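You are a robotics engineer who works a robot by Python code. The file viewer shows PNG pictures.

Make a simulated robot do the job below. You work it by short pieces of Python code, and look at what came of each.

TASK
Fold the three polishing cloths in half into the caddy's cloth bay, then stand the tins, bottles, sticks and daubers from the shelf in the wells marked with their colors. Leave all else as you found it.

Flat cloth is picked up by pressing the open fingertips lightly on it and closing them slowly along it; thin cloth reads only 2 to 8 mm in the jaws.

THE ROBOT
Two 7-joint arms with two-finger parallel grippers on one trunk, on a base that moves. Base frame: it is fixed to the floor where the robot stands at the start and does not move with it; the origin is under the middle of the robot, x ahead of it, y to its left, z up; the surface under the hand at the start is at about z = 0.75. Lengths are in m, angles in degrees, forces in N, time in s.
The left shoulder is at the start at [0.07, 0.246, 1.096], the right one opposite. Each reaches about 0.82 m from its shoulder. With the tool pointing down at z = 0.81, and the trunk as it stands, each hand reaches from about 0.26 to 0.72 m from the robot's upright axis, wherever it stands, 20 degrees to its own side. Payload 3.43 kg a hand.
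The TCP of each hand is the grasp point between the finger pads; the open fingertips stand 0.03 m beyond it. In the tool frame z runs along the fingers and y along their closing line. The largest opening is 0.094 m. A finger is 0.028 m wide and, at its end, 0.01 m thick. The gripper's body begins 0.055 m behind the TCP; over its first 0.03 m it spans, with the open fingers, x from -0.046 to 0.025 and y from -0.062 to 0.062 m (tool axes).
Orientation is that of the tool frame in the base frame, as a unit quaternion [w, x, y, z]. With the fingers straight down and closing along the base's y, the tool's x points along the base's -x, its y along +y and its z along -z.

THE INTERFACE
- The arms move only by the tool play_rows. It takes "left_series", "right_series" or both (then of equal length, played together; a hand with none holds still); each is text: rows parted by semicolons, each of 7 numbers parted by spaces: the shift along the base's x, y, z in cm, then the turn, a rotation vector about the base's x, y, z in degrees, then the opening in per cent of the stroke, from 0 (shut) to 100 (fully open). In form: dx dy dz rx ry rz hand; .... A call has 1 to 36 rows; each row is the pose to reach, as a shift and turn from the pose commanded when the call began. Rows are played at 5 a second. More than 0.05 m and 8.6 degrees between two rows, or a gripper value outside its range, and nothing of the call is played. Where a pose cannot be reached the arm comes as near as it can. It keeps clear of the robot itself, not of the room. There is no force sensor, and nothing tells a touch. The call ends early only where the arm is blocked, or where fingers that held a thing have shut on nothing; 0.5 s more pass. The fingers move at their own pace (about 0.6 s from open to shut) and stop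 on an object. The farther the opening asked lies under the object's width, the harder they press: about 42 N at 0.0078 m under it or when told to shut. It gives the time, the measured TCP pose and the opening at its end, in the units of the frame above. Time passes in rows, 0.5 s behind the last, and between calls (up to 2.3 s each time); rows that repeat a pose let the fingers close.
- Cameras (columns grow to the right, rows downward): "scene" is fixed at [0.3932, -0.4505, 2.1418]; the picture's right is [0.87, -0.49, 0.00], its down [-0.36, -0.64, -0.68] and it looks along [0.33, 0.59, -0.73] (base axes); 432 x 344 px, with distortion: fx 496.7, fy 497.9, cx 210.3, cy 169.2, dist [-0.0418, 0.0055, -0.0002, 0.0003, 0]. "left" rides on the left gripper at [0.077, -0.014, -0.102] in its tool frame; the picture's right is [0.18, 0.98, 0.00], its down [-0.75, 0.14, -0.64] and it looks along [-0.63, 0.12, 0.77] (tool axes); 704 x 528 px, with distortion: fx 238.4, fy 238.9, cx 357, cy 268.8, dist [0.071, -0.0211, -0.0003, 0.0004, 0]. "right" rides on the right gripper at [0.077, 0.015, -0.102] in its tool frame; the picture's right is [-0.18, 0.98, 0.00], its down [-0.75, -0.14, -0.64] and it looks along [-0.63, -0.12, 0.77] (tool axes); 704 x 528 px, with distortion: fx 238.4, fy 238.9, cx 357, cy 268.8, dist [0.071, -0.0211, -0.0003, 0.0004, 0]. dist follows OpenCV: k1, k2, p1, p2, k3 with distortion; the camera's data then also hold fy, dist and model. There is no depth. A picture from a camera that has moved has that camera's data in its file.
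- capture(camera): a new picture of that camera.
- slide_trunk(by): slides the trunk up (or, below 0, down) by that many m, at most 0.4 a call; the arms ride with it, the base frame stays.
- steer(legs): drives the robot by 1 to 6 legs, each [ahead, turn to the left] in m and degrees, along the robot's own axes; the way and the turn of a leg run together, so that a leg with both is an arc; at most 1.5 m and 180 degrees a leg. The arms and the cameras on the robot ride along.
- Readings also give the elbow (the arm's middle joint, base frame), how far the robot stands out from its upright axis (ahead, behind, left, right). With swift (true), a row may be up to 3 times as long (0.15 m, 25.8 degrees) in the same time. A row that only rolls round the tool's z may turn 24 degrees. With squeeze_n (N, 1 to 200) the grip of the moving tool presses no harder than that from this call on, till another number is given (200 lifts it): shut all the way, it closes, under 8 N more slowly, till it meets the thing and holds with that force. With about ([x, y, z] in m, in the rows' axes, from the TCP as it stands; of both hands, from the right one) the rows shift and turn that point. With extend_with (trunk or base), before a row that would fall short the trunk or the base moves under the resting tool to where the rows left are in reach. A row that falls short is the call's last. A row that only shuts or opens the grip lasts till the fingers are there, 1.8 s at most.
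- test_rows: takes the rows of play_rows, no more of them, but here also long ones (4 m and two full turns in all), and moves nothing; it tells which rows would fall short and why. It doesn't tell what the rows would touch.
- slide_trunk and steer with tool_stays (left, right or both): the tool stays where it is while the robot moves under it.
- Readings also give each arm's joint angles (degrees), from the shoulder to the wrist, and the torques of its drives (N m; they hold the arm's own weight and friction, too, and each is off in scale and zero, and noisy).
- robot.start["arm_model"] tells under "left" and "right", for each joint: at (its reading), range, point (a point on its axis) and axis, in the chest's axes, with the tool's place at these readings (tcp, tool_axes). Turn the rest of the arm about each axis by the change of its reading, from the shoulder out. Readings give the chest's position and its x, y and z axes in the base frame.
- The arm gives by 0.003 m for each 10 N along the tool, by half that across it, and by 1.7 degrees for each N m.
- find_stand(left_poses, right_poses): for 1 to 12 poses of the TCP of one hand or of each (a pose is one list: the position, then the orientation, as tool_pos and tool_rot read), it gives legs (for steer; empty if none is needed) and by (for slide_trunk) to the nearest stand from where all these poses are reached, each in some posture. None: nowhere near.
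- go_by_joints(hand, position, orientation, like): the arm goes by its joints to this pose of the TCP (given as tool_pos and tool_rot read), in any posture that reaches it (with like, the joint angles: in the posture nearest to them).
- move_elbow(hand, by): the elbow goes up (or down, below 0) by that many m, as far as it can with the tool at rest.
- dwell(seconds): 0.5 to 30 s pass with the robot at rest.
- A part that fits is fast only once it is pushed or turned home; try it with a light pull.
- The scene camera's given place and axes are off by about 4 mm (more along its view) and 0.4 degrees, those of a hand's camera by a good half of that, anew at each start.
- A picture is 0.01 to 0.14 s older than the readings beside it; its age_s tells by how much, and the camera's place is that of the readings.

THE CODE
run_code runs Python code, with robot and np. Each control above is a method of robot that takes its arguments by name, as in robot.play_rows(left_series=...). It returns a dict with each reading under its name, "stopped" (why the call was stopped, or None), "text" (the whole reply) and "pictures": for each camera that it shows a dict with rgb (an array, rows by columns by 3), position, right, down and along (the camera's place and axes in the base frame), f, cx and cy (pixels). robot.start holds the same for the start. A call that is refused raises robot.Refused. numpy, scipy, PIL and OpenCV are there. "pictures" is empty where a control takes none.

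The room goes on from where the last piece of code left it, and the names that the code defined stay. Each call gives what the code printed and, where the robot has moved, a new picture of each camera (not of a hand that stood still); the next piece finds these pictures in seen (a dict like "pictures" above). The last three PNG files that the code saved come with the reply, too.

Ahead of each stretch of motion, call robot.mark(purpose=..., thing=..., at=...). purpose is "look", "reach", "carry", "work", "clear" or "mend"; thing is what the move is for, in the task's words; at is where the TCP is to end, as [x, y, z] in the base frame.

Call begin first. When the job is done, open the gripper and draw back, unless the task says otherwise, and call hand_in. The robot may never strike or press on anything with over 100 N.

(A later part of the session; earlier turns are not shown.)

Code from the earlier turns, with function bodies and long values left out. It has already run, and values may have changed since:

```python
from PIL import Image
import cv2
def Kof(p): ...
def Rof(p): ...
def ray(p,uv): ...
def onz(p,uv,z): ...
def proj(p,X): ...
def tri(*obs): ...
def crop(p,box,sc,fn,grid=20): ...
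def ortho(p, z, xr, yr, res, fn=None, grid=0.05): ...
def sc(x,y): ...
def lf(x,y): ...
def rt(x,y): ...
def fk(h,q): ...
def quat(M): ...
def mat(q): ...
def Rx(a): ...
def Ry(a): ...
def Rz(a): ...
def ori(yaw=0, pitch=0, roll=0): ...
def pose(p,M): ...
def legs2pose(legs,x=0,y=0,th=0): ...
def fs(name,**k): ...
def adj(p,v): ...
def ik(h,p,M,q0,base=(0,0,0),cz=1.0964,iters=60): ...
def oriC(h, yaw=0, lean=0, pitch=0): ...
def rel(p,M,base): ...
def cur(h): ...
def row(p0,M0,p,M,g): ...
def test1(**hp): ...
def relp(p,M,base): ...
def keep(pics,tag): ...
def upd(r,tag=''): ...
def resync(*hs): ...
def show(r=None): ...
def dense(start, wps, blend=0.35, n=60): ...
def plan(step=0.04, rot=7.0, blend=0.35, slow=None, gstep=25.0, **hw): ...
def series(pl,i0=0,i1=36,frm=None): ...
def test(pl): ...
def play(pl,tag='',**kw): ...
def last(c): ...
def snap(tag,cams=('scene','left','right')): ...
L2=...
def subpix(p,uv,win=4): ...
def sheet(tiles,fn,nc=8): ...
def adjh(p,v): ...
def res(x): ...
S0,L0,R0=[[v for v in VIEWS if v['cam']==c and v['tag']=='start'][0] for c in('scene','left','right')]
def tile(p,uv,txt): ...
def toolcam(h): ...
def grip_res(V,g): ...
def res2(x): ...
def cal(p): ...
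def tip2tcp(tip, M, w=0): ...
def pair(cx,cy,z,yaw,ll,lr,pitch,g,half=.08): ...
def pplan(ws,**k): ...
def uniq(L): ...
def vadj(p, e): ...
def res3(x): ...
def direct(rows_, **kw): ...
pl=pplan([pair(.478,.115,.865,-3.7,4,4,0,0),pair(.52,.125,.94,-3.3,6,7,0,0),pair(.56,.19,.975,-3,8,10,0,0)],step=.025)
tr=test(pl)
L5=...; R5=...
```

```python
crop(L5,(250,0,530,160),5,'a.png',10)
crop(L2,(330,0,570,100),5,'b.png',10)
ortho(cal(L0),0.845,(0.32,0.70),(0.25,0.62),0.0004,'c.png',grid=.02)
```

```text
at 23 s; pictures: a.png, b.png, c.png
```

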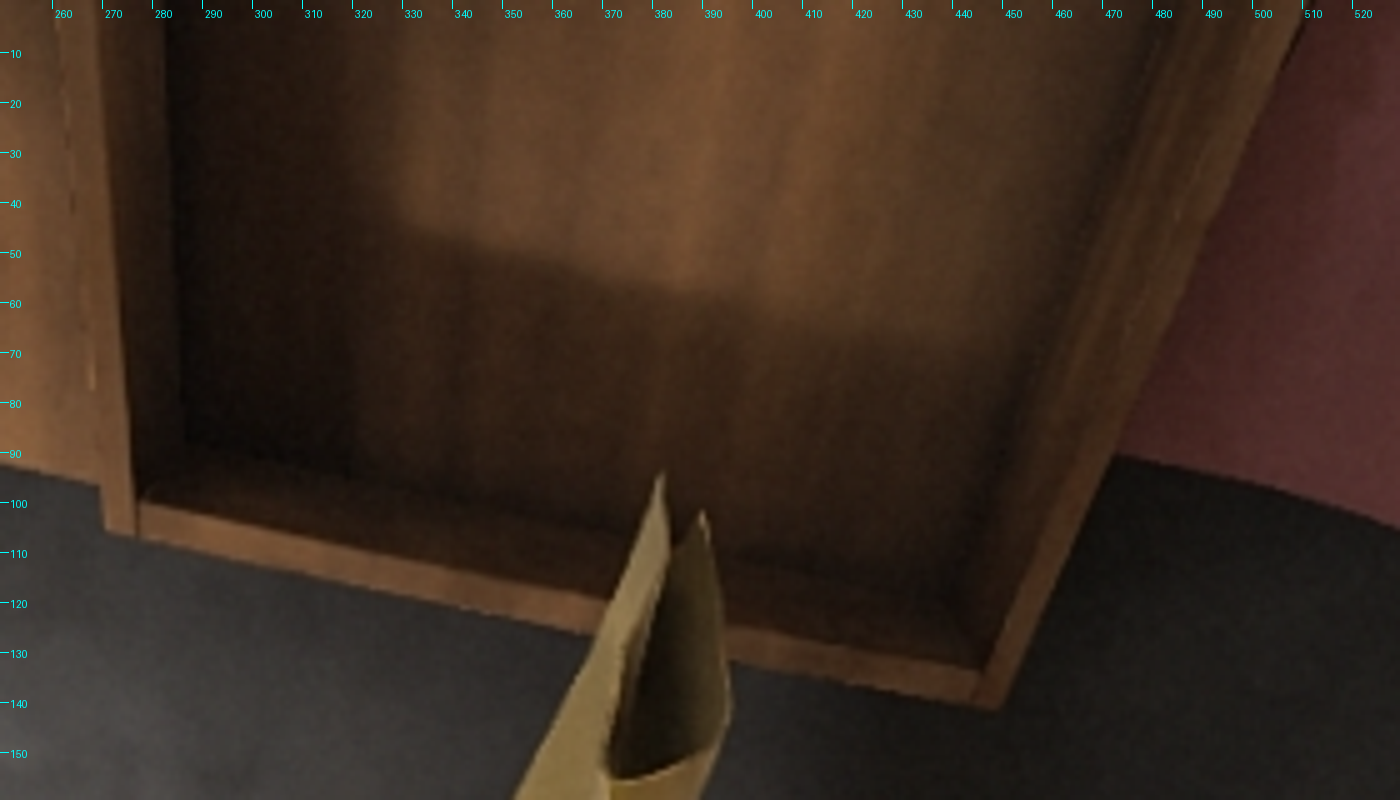

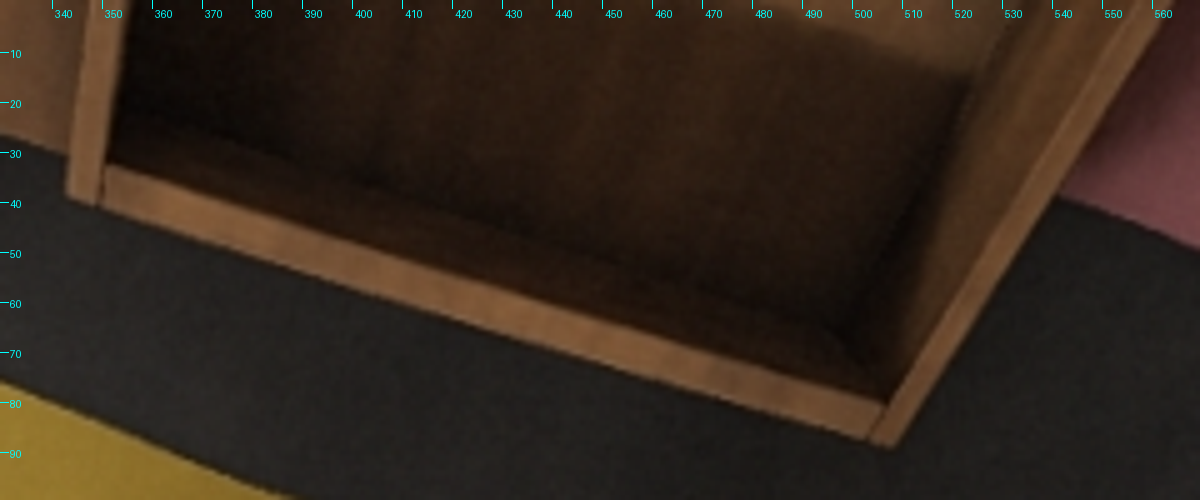

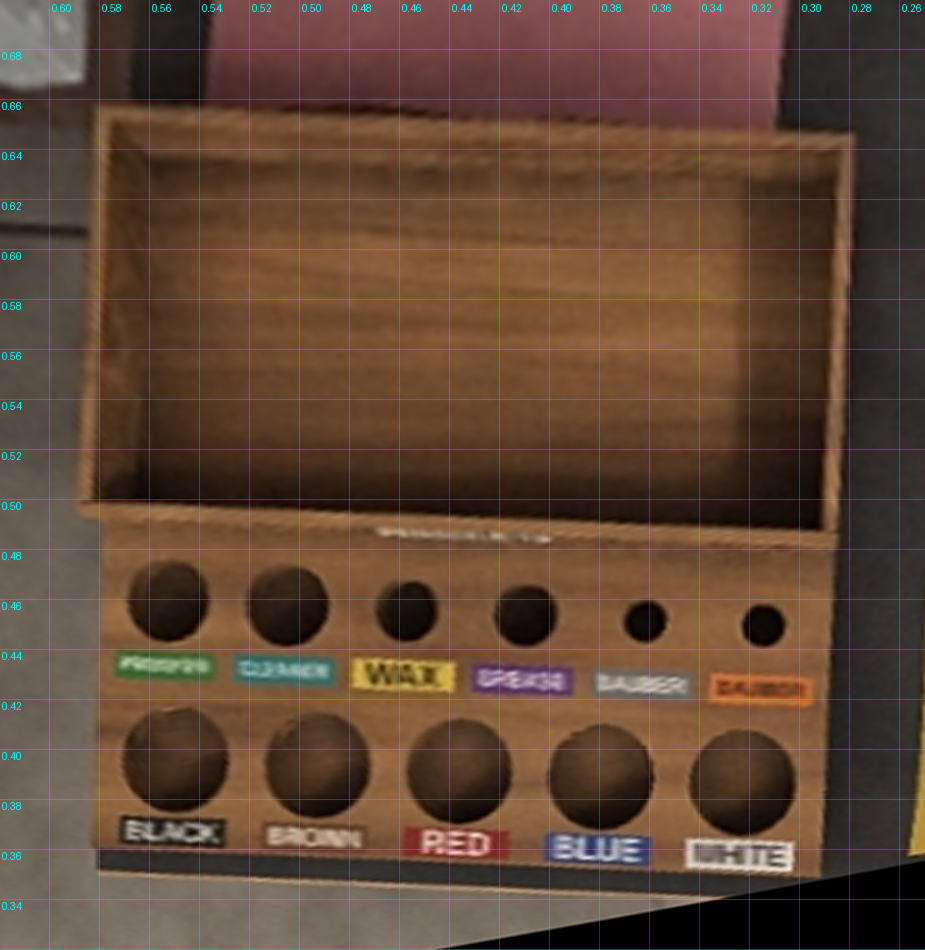

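```python
print('top far right',tri((cal(L5),(449,141.5)),(cal(L2),(508,89)),(cal(L0),lf(527,569))))
print('top near right',tri((cal(L5),(270.5,105.5)),(cal(L2),(342.5,38)),(cal(L0),lf(560,315))))
print('inner top far right',tri((cal(L5),(446,133.5)),(cal(L2),(506,80.5))))
print('inner top near right',tri((cal(L5),(277,99.5)),(cal(L2),(351,32))))
for z in(.80,.805,.81): print(z,onz(cal(L2),(496.5,64.5),z),onz(cal(L5),(439,119),z),onz(cal(L5),(286.5,88),z),onz(cal(L5),(282,5),z))
def plane(p,o,u,v,su,sv,res):
    a=np.arange(0,su,res);b=np.arange(0,sv,res);A,B=np.meshgrid(a,b)
    P=np.array(o)+A[...,None]*np.array(u)+B[...,None]*np.array(v)
    uv=proj(p,P.reshape(-1,3)).astype(np.float32)
    return Image.fromarray(cv2.remap(p['rgb'],uv[:,0].reshape(A.shape),uv[:,1].reshape(A.shape),cv2.INTER_CUBIC))
u=Rz(-2.3)@np.array([0,-1.,0])
sheet([plane(cal(p),[.490,.51,.855],u,[0,0,-1],.15,.04,.00015) for p in(L0,R0,R5)],'a.png',1)
crop(R5,(380,190,560,310),7,'b.png',10)
```

```text
top far right (array([0.6447, 0.2808, 0.8483]), [0.0001, 0.0003, 0.0003])
top near right (array([0.4807, 0.2865, 0.8449]), [0.0001, 0.0003, 0.0003])
inner top far right (array([0.642 , 0.2844, 0.8403]), [0.0, 0.0])
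inner top near right (array([0.4877, 0.2926, 0.8482]), [0.0, 0.0])
0.8 [0.6428 0.2856 0.8   ] [0.6431 0.2846 0.8   ] [0.4851 0.29   0.8   ] [0.4871 0.3438 0.8   ]
0.805 [0.6406 0.2866 0.805 ] [0.6416 0.2859 0.805 ] [0.4863 0.2912 0.805 ] [0.4882 0.3441 0.805 ]
0.81 [0.6385 0.2876 0.81  ] [0.6401 0.2872 0.81  ] [0.4875 0.2924 0.81  ] [0.4894 0.3444 0.81  ]
at 23 s; pictures: a.png, b.png
```

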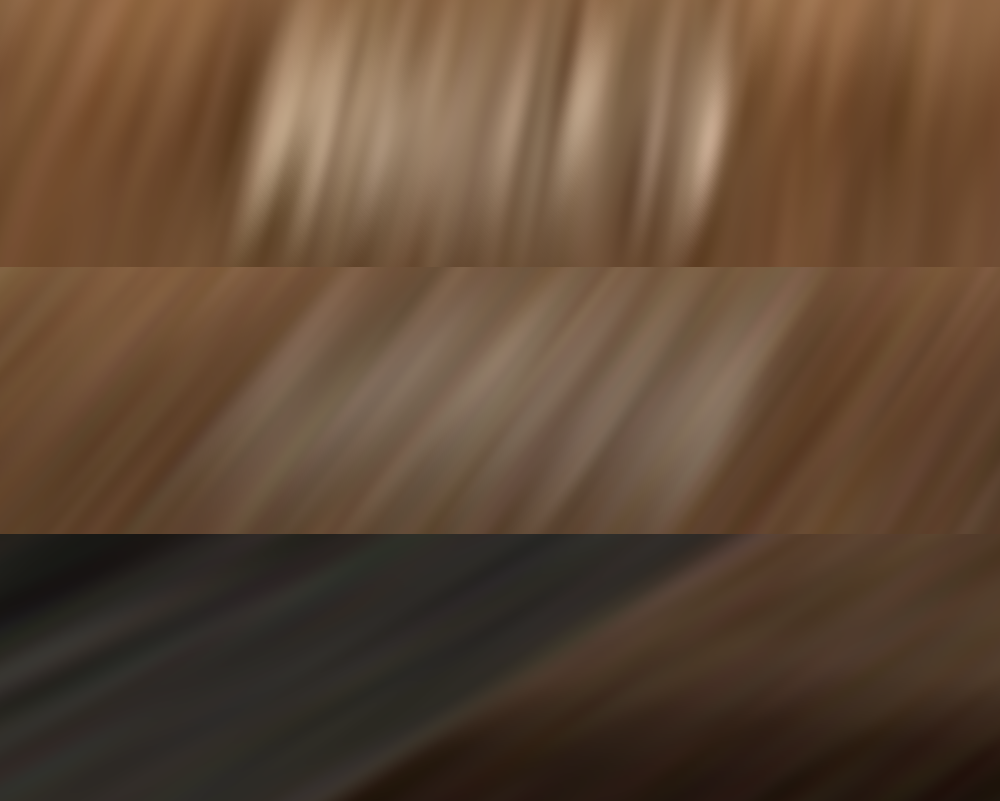

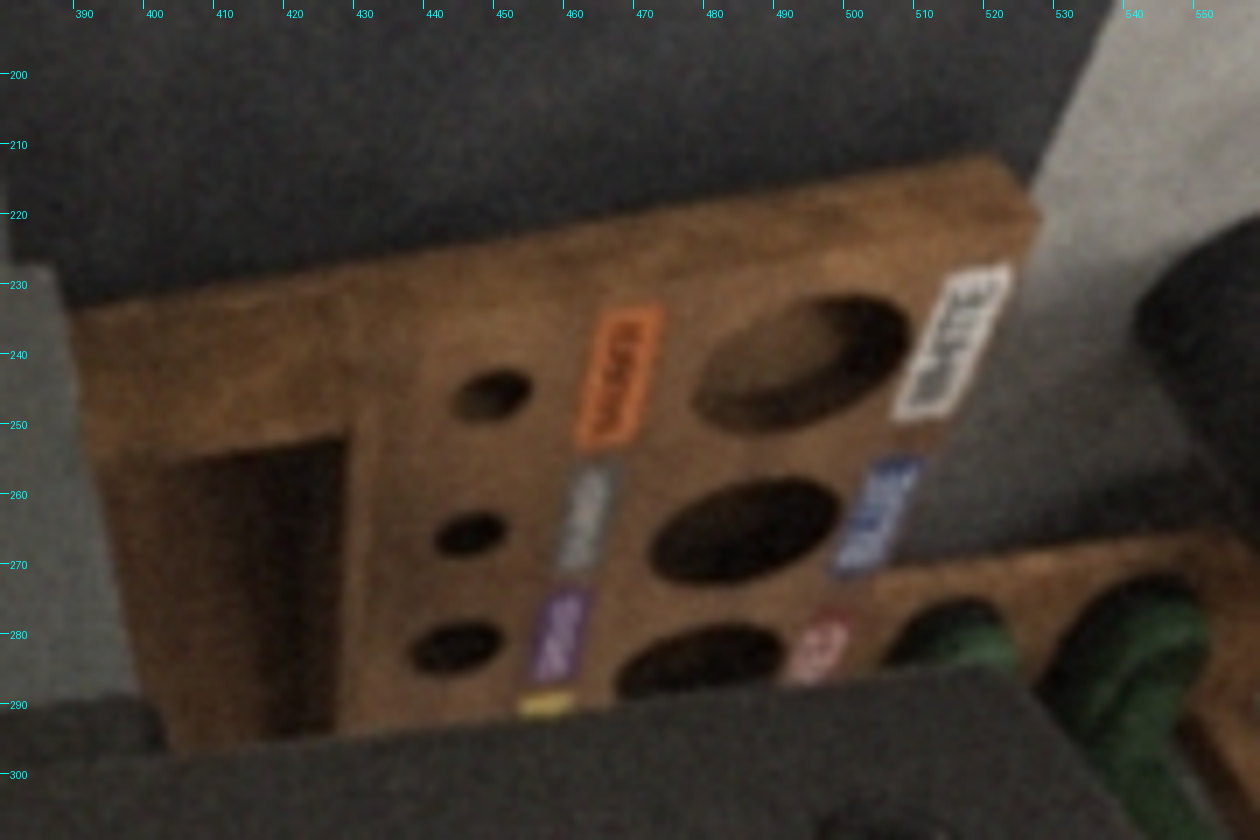

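```python
BY=.434; BYAW=-2.2
def lay(zf,ll=8,lr=10,xe=.630,L=.105):
    return [pair(xe,BY,zf+L+.012,BYAW,ll,lr,0,0),pair(xe-.010,BY+.0004,zf+L-.008,BYAW,ll,lr,0,0),pair(xe-.075,BY+.003,zf+.036,BYAW,ll,lr,6,0),pair(xe-.101,BY+.004,zf+.012,BYAW,ll,lr,10,0)]
ws=[pair(.60,.33,.98,-2.5,8,10,0,0),pair(.63,BY,.97,BYAW,8,10,0,0)]+lay(.806)
pl=pplan(ws,step=.03,slow=[1,.9,.6,.35,.4,.35]); tr=test(pl); print(tr)
if 'every' in tr[1]:
    robot.mark(purpose='carry',thing='yellow polishing cloth',at=[float(v) for v in pl['left'][-1][0]])
    play(pl); S6,L6,R6=snap('y_laid')
```

```text
(27, 'every row is in reach')
t 29.2 stopped None base [0.1685, 0.2988, -0.1] chest [0.1723, 0.2987, 1.1971]
left [0.5271 0.5231 0.8479] err mm [0.  0.8 0.6] deg [-0.   0.2 -0.1] w 0.0017 q [96.8, 71.8, 48.6, 134.0, 42.1, 61.8, 141.2] tq [7.62, -0.64, 5.55, 2.78, -0.22, -0.07, -0.05]
right [0.5205 0.3536 0.8482] err mm [-0.1  0.5  1.1] deg [-0.   0.3 -0.2] w 0.0017 q [105.2, 0.3, 50.6, 111.9, -93.8, -50.2, 43.1] tq [12.73, 1.85, 6.12, -0.65, -0.24, -0.34, -0.08]
at 29 s; pictures: scene, right, left
```

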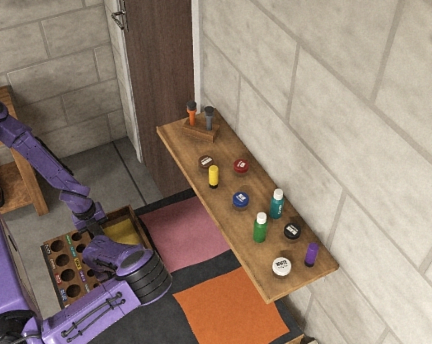

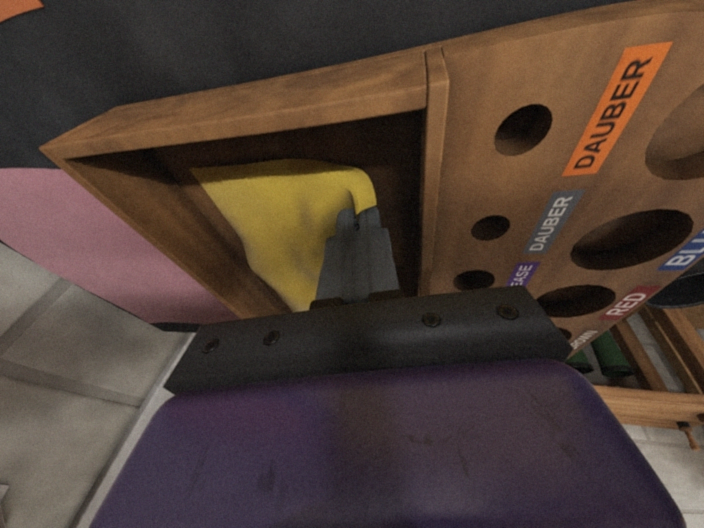

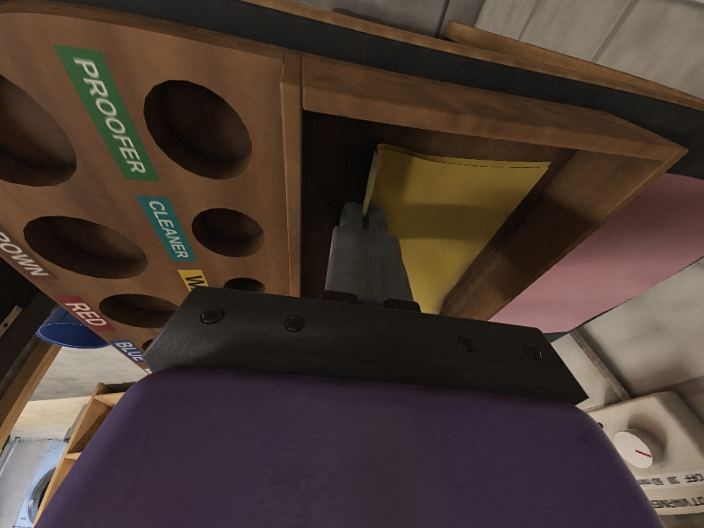

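```python
def bright(p,g=0.7):
    q=dict(p); q['rgb']=(255*(p['rgb']/255.)**g).astype(np.uint8); return q
def side(ims,fn):
    im=Image.new('RGB',(sum(i.width for i in ims),max(i.height for i in ims))); x_=0
    for i in ims: im.paste(i,(x_,0)); x_+=i.width
    im.save(fn)
crop(bright(L6),(290,100,600,330),4,'a.png',20)
crop(bright(R6),(140,100,450,330),4,'b.png',20)
side([ortho(bright(cal(L6)),.809,(.47,.67),(.43,.60),.0003,grid=.02),ortho(bright(cal(R6)),.809,(.47,.67),(.27,.44),.0003,grid=.02)],'c.png')
```

```text
at 29 s; pictures: a.png, b.png, c.png
```

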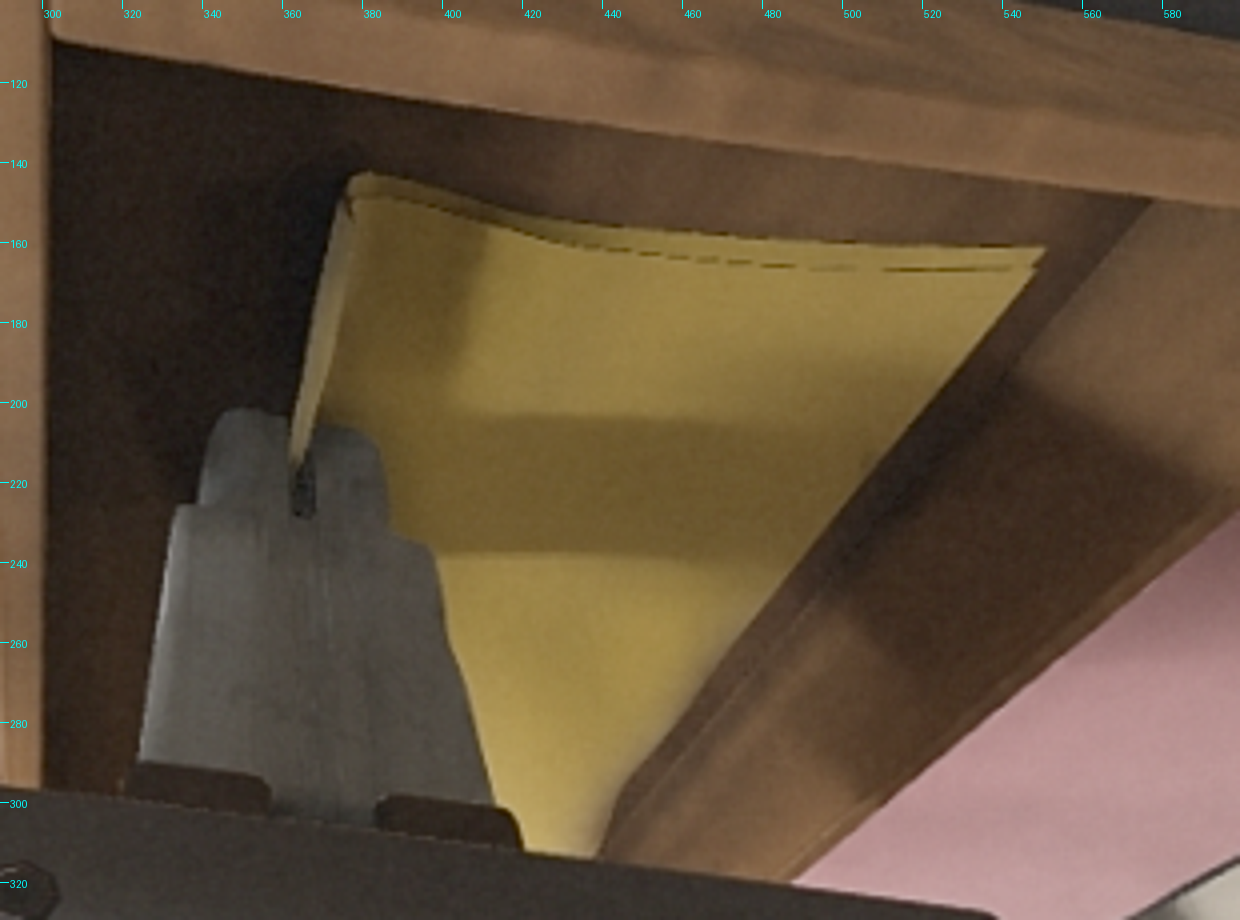

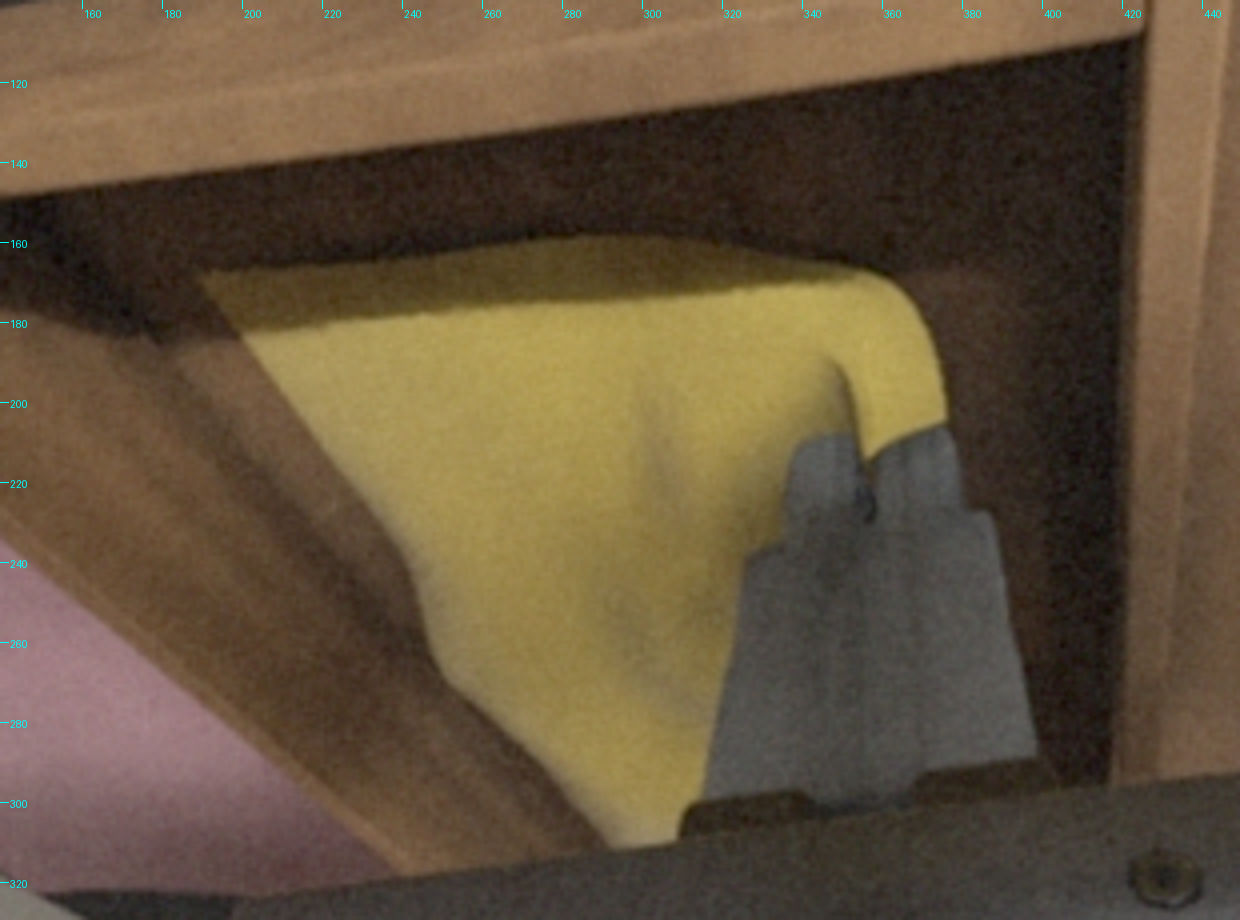

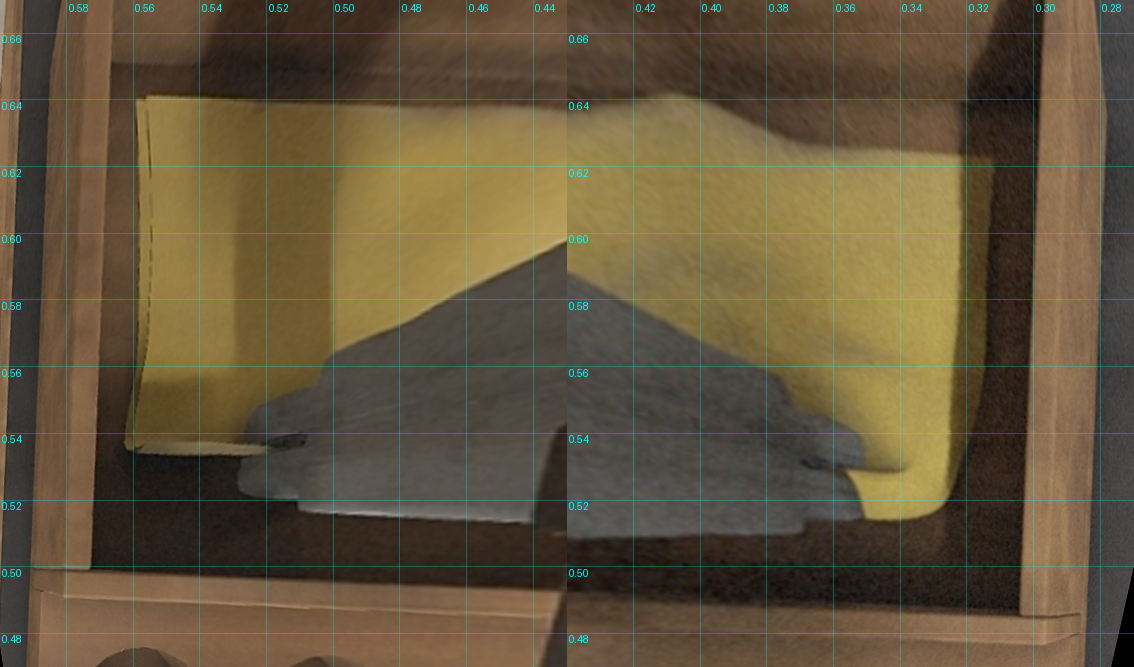

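```python
robot.mark(purpose='clear',thing='yellow polishing cloth',at=[0.56,0.52,0.95])
Y=BY+.004
rows_=[pair(.524,Y,.818,BYAW,8,10,10,0),pair(.523,Y,.820,BYAW,8,10,10,16),pair(.523,Y,.821,BYAW,8,10,10,16),pair(.519,Y,.827,BYAW,8,10,10,16),pair(.515,Y,.835,BYAW,8,10,10,16),pair(.515,Y,.848,BYAW,8,10,9,16),
       pair(.528,Y,.868,BYAW,8,10,6,22),pair(.548,Y-.005,.893,BYAW,8,10,3,32),pair(.565,Y-.015,.912,BYAW,8,10,1,40),pair(.572,Y-.022,.92,BYAW,8,10,0,45)]
pl={h:[w[h] for w in rows_] for h in('left','right')}; tr=test(pl); print(tr)
if 'every' in tr[1]:
    play(pl); S7,L7,R7=snap('y_rel')
    side([ortho(bright(cal(L7)),.809,(.47,.67),(.27,.60),.0005,grid=.02),ortho(bright(cal(R7)),.809,(.47,.67),(.27,.60),.0005,grid=.02)],'c.png')
```

```text
(10, 'every row is in reach')
t 32.0 stopped None base [0.1685, 0.2988, -0.1] chest [0.1722, 0.2988, 1.1969]
left [0.5747 0.5004 0.9503] err mm [-0.5  0.3  0.6] deg [-0.1  0.   0. ] w 0.0428 q [109.0, 63.4, 59.0, 126.0, 70.7, 79.3, 124.3] tq [10.21, -2.17, 7.39, 0.79, 0.21, -0.11, -0.06]
right [0.5681 0.3315 0.9503] err mm [-0.6  0.6  0.8] deg [-0.  -0.4 -0.3] w 0.0418 q [111.5, 14.7, 60.7, 109.2, -59.7, -60.8, 14.2] tq [14.67, 2.49, 8.6, -2.42, 0.09, -0.07, -0.09]
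at 32 s; pictures: scene, right, left, c.png
```

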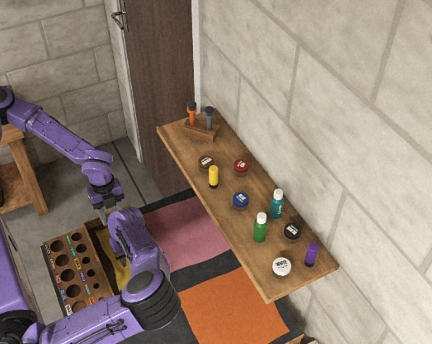

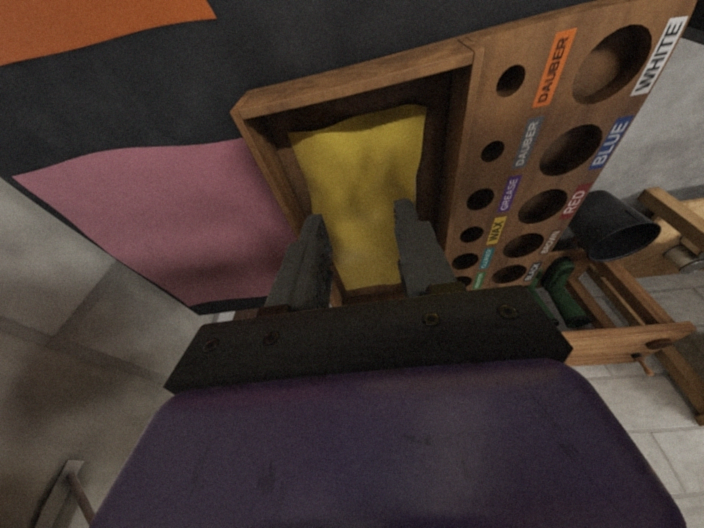

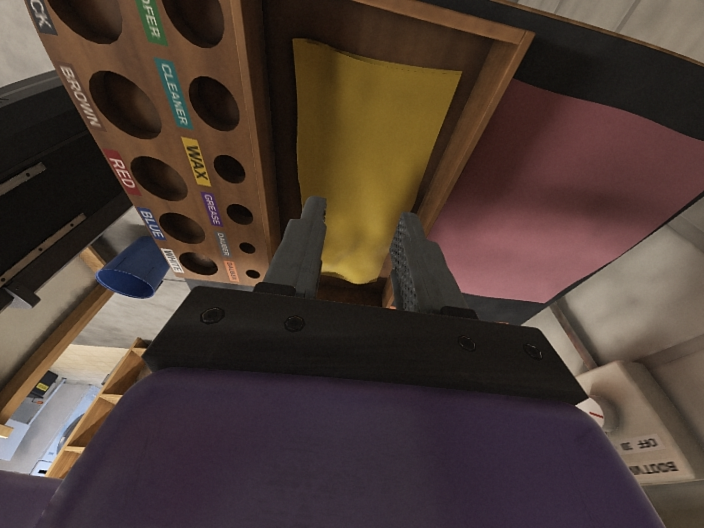

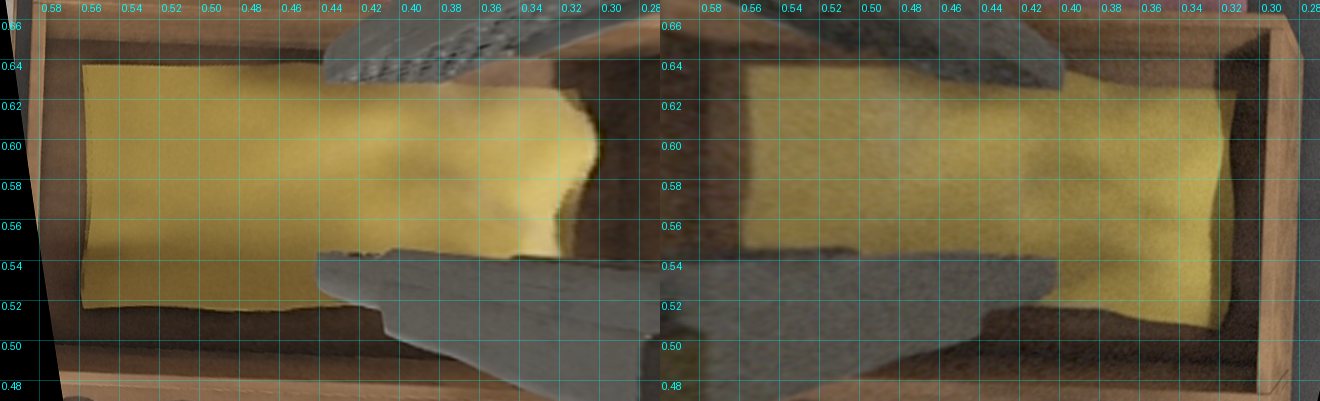

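```python
crop(bright(R7,.55),(260,70,470,230),6,'a.png',10)
crop(bright(L7,.6),(290,160,440,310),7,'b.png',10)
crop(bright(R5,.7),(300,70,420,230),6,'c.png',10)
```

```text
at 32 s; pictures: a.png, b.png, c.png
```

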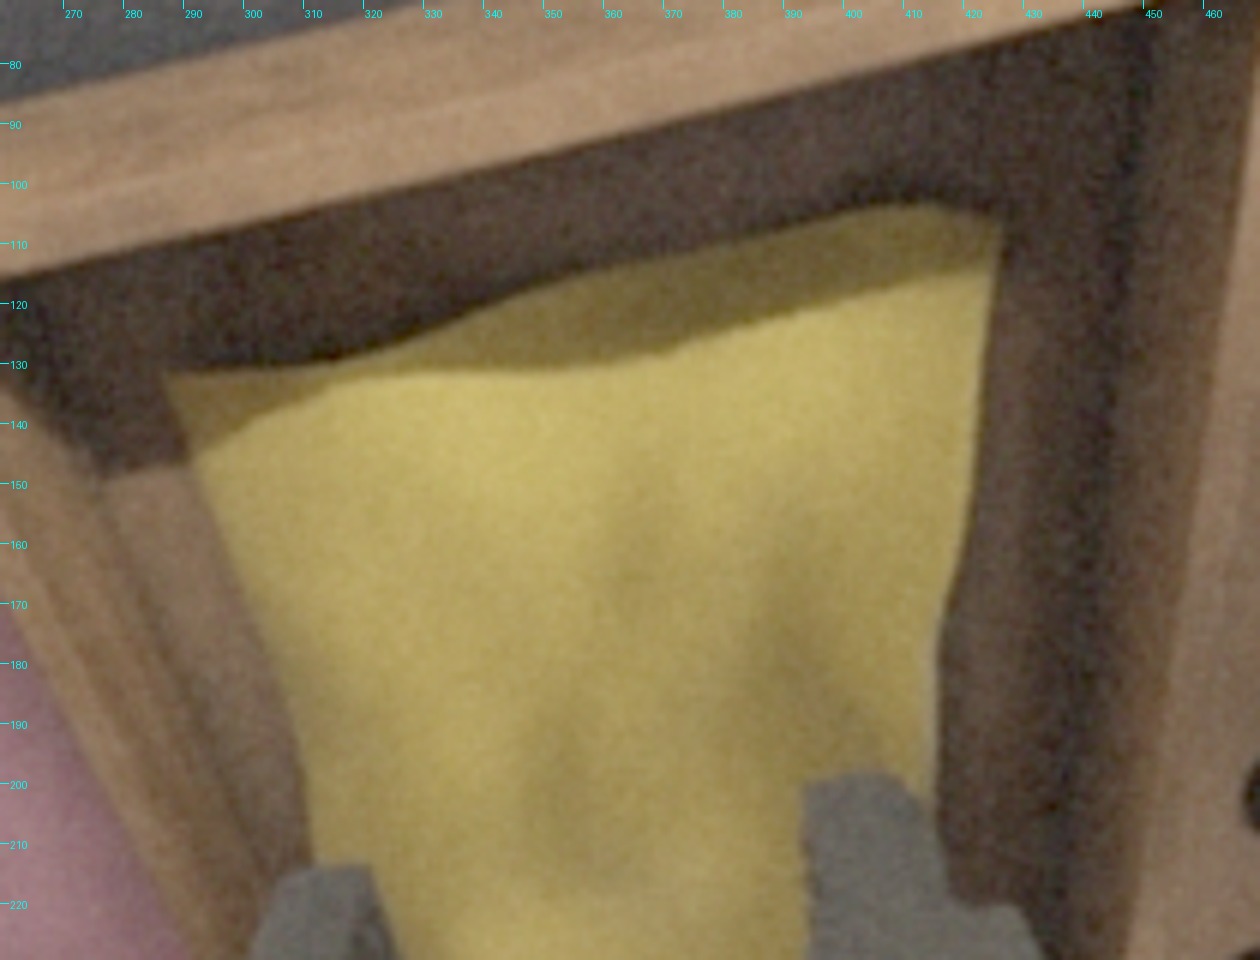

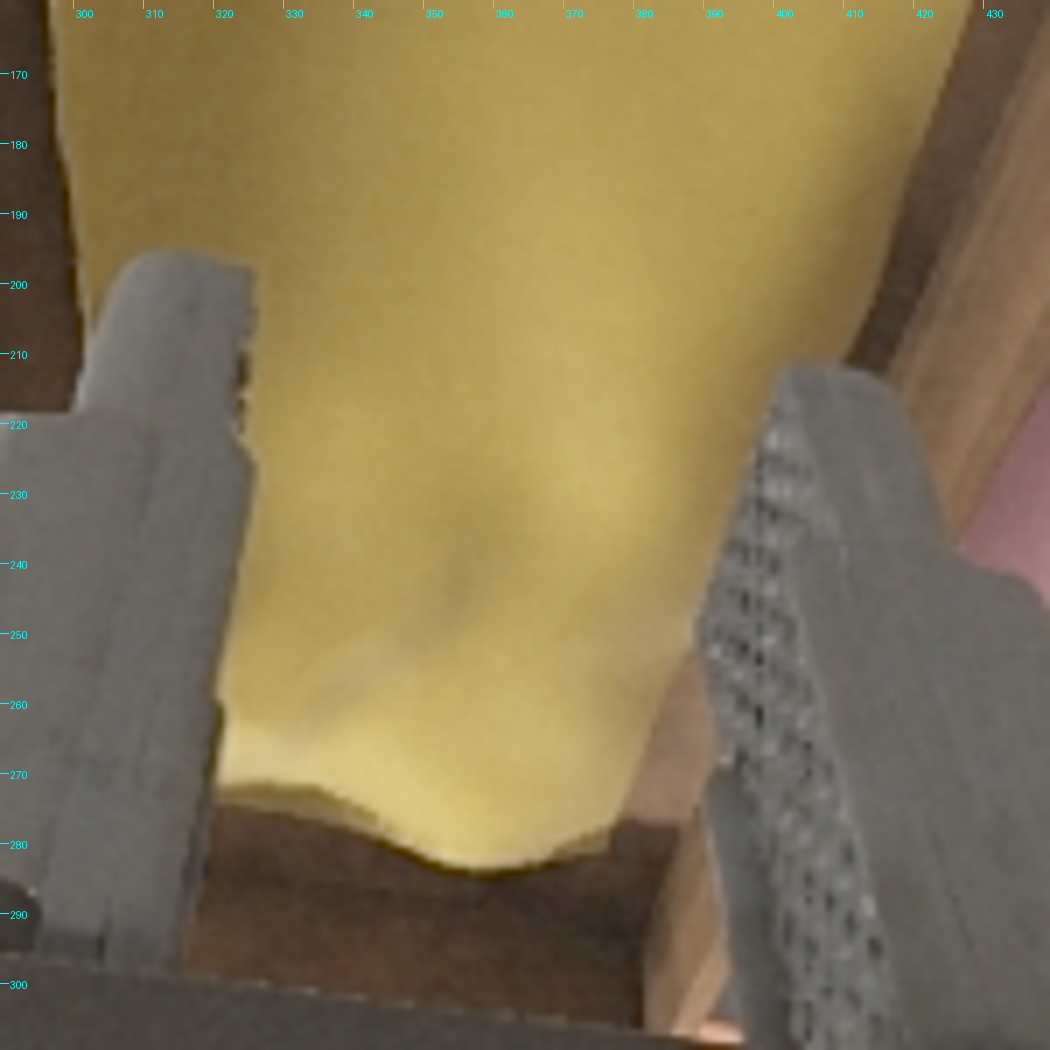

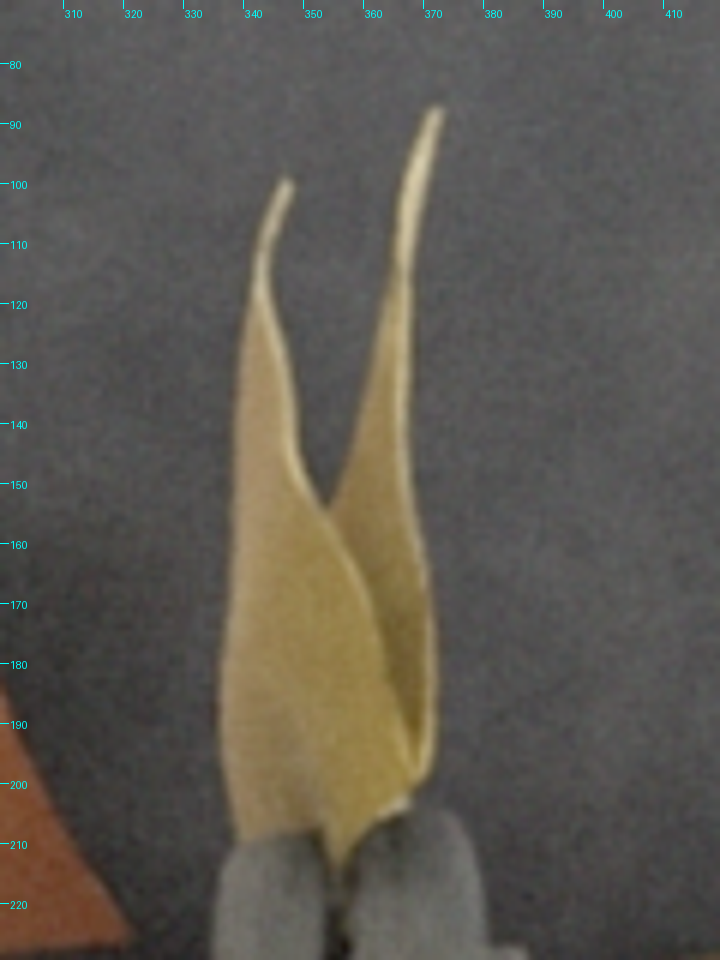

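```python
pl=pplan([pair(.598,.352,.888,-2.2,8,8,0,65)],step=.03); tr=test(pl); print(tr)
robot.mark(purpose='look',thing='yellow polishing cloth',at=[float(v) for v in pl['right'][-1][0]])
play(pl); S8,L8,R8=snap('y_look')
crop(bright(R8,.5),(270,170,450,300),7,'a.png',10)
crop(bright(L8,.6),(270,100,470,310),5,'b.png',10)
```

```text
(4, 'every row is in reach')
t 33.6 stopped None base [0.1685, 0.2988, -0.1] chest [0.1723, 0.2985, 1.1963]
left [0.6009 0.4366 0.9184] err mm [-0.3  0.5  0.7] deg [-0.1 -0.2 -0.1] w 0.0617 q [101.4, 47.9, 62.2, 117.0, 71.5, 73.1, 133.6] tq [12.0, -1.6, 7.7, 0.48, 0.16, 0.07, -0.06]
right [0.5941 0.268  0.9184] err mm [-0.7  0.1  0.7] deg [-0.1 -0.1 -0.2] w 0.0617 q [109.1, 22.9, 55.8, 109.8, -63.1, -60.8, 7.0] tq [15.49, 0.38, 8.39, -1.35, 0.0, -0.02, 0.02]
at 34 s; pictures: scene, right, left, a.png, b.png
```

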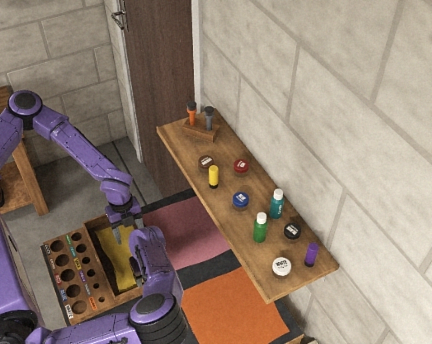

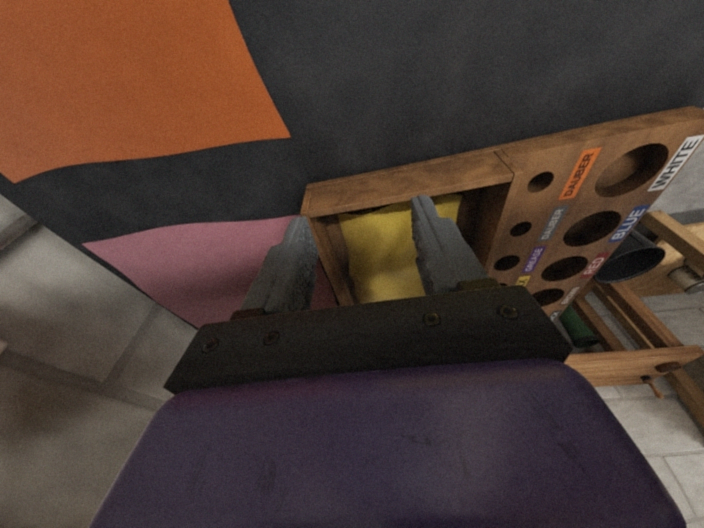

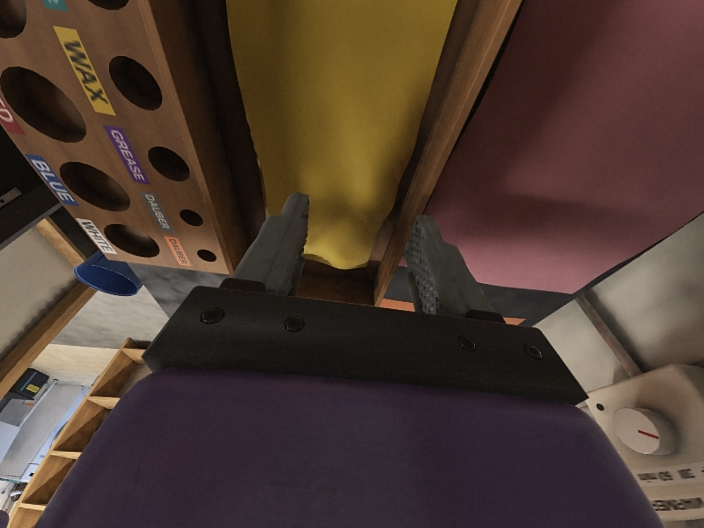

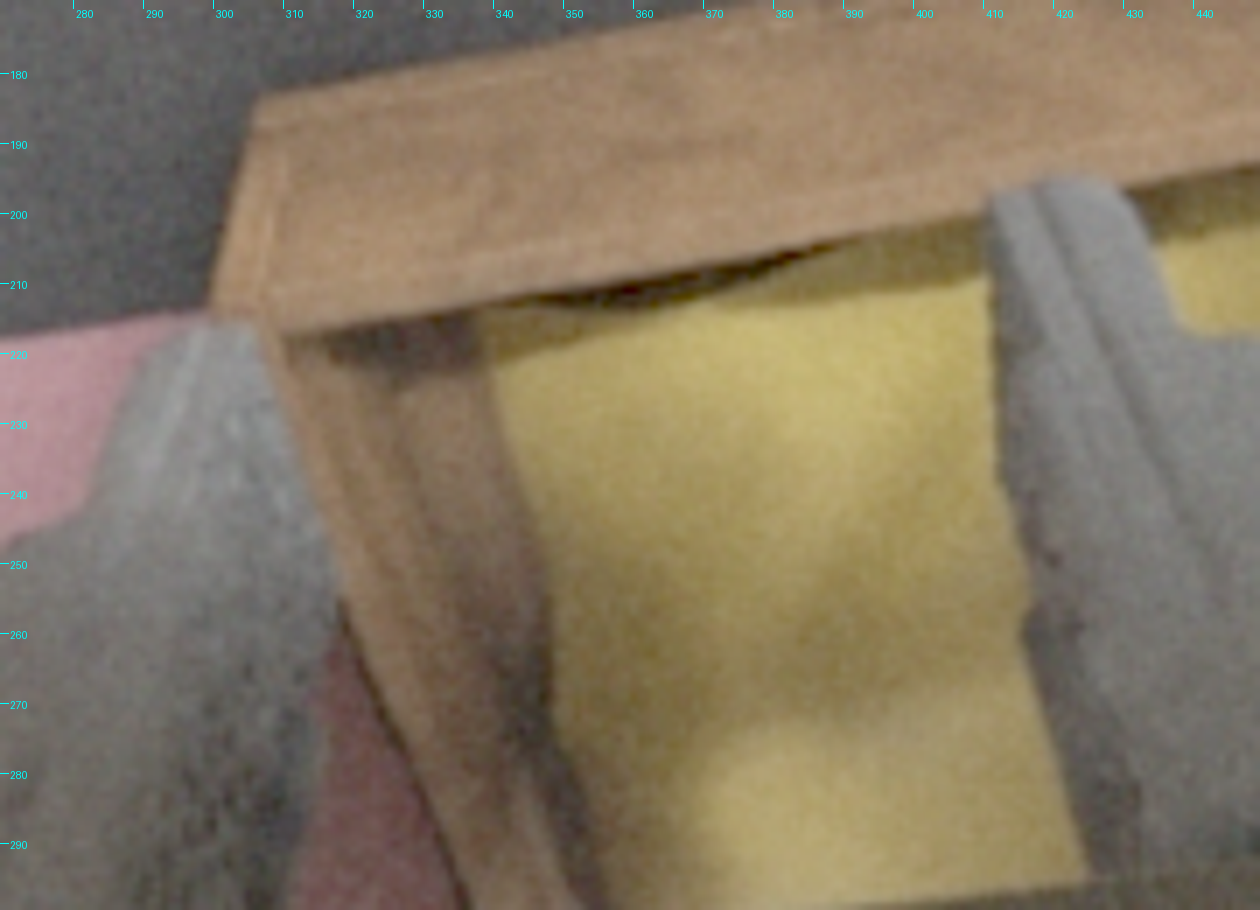

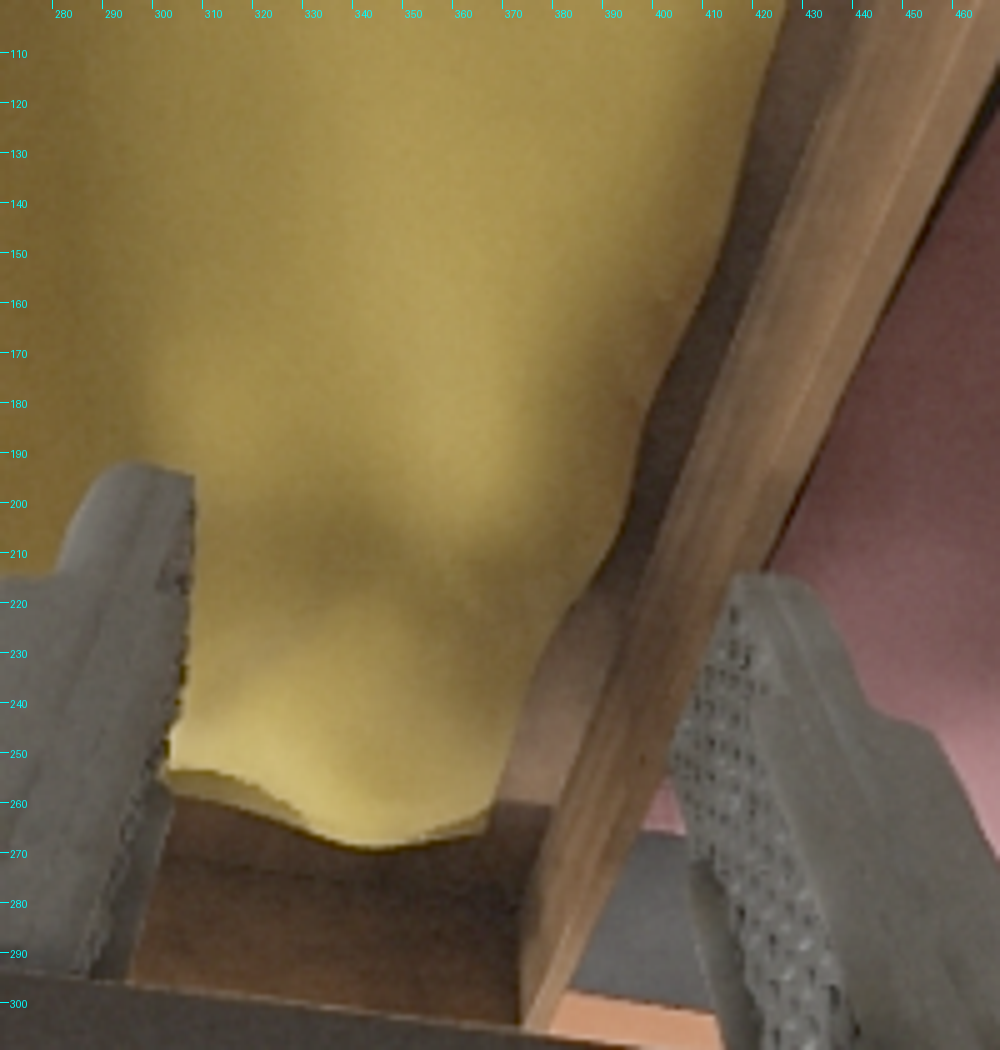

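```python
def pm(g,z,dx=0): return pair(.5275+.094*g/200+dx,.434,z,BYAW,4,4,0,g,half=.072)
pl=pplan([pair(.555,.425,.865,BYAW,5,5,0,45,half=.074),pm(40,.83),pm(40,.8125)],step=.03,slow=[1,.7,.35]); tr=test(pl); print(tr)
if 'every' in tr[1]:
    robot.mark(purpose='mend',thing='yellow polishing cloth',at=[float(v) for v in pl['right'][-1][0]])
    for h in pl: pl[h]+= [pm(40,z)[h] for z in(.809,.8065)]
    play(pl); S9,L9,R9=snap('y_mend0')
```

```text
(9, 'every row is in reach')
t 36.2 stopped None base [0.1685, 0.2988, -0.1] chest [0.171, 0.2981, 1.1958]
left [0.549  0.5086 0.8412] err mm [-0.1  0.6  4.8] deg [ 0.1 -0.1 -0.1] w 0.0378 q [97.4, 58.5, 51.2, 123.5, 57.5, 67.4, 136.3] tq [6.96, -2.05, 4.5, 1.51, 0.17, -0.23, -0.15]
right [0.5432 0.3607 0.8405] err mm [-0.3  0.7  4.1] deg [ 0.3 -0.3 -0.2] w 0.0376 q [100.4, -0.5, 53.4, 98.7, -69.4, -56.4, 21.5] tq [11.21, 0.29, 5.63, -0.79, 0.2, -0.06, -0.11]
at 36 s; pictures: scene, right, left
```

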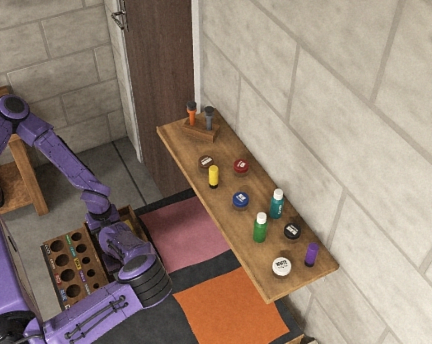

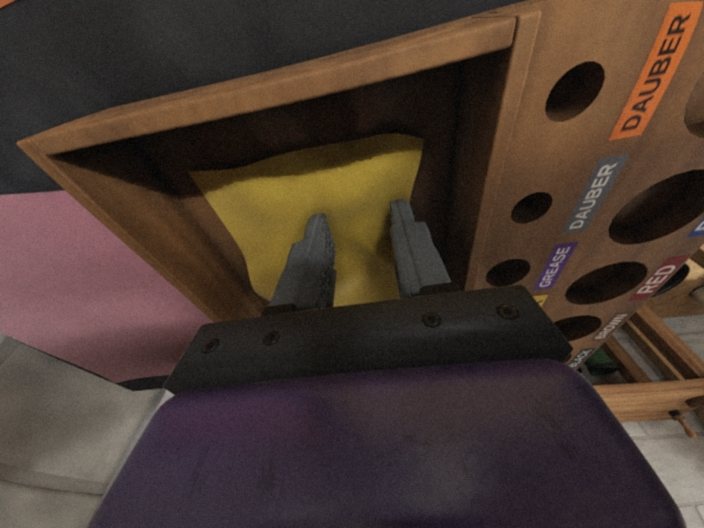

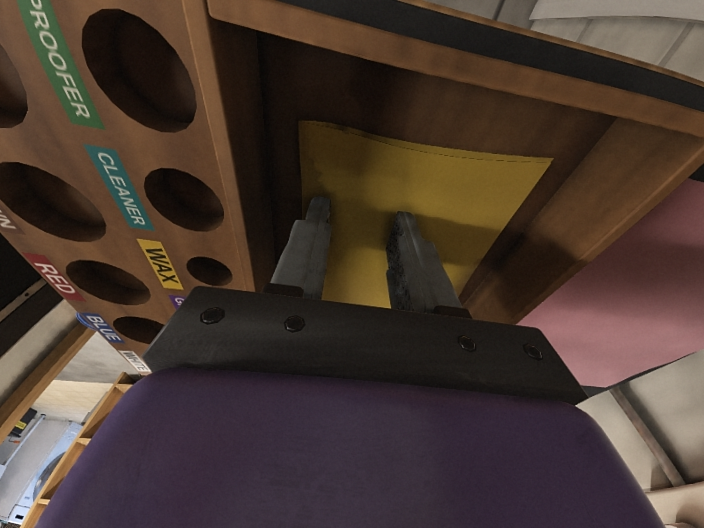

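```python
robot.mark(purpose='mend',thing='yellow polishing cloth',at=[0.527,0.362,0.84])
r=direct([pm(40,.8085)]+[pm(g,.8085,dx=-.002 if g>8 else 0) for g in(34,28,22,16,10)]+[pm(4,.8085)])
S10,L10,R10=snap('y_mend1')
crop(bright(R10,.55),(170,110,460,330),5,'a.png',20)
crop(bright(L10,.55),(270,90,560,330),5,'b.png',20)
```

```text
t 38.8 stopped None base [0.1685, 0.2988, -0.1] chest [0.1719, 0.2982, 1.1954]
left [0.5326 0.5079 0.8413] err mm [ 0.4 -0.1  2.9] deg [-0.1 -0.4 -0.1] w 0.0036 q [97.7, 60.3, 50.0, 127.0, 54.6, 67.6, 138.5] tq [8.12, -1.13, 4.41, 2.12, 0.08, 0.22, -0.04]
right [0.526  0.3606 0.8405] err mm [-0.5  0.6  2.1] deg [ 0.3 -0.2 -0.2] w 0.0036 q [101.7, -1.4, 52.8, 101.7, -70.7, -55.0, 24.6] tq [13.0, 1.16, 6.19, -0.65, -0.04, -0.16, -0.01]
at 39 s; pictures: scene, right, left, a.png, b.png
```

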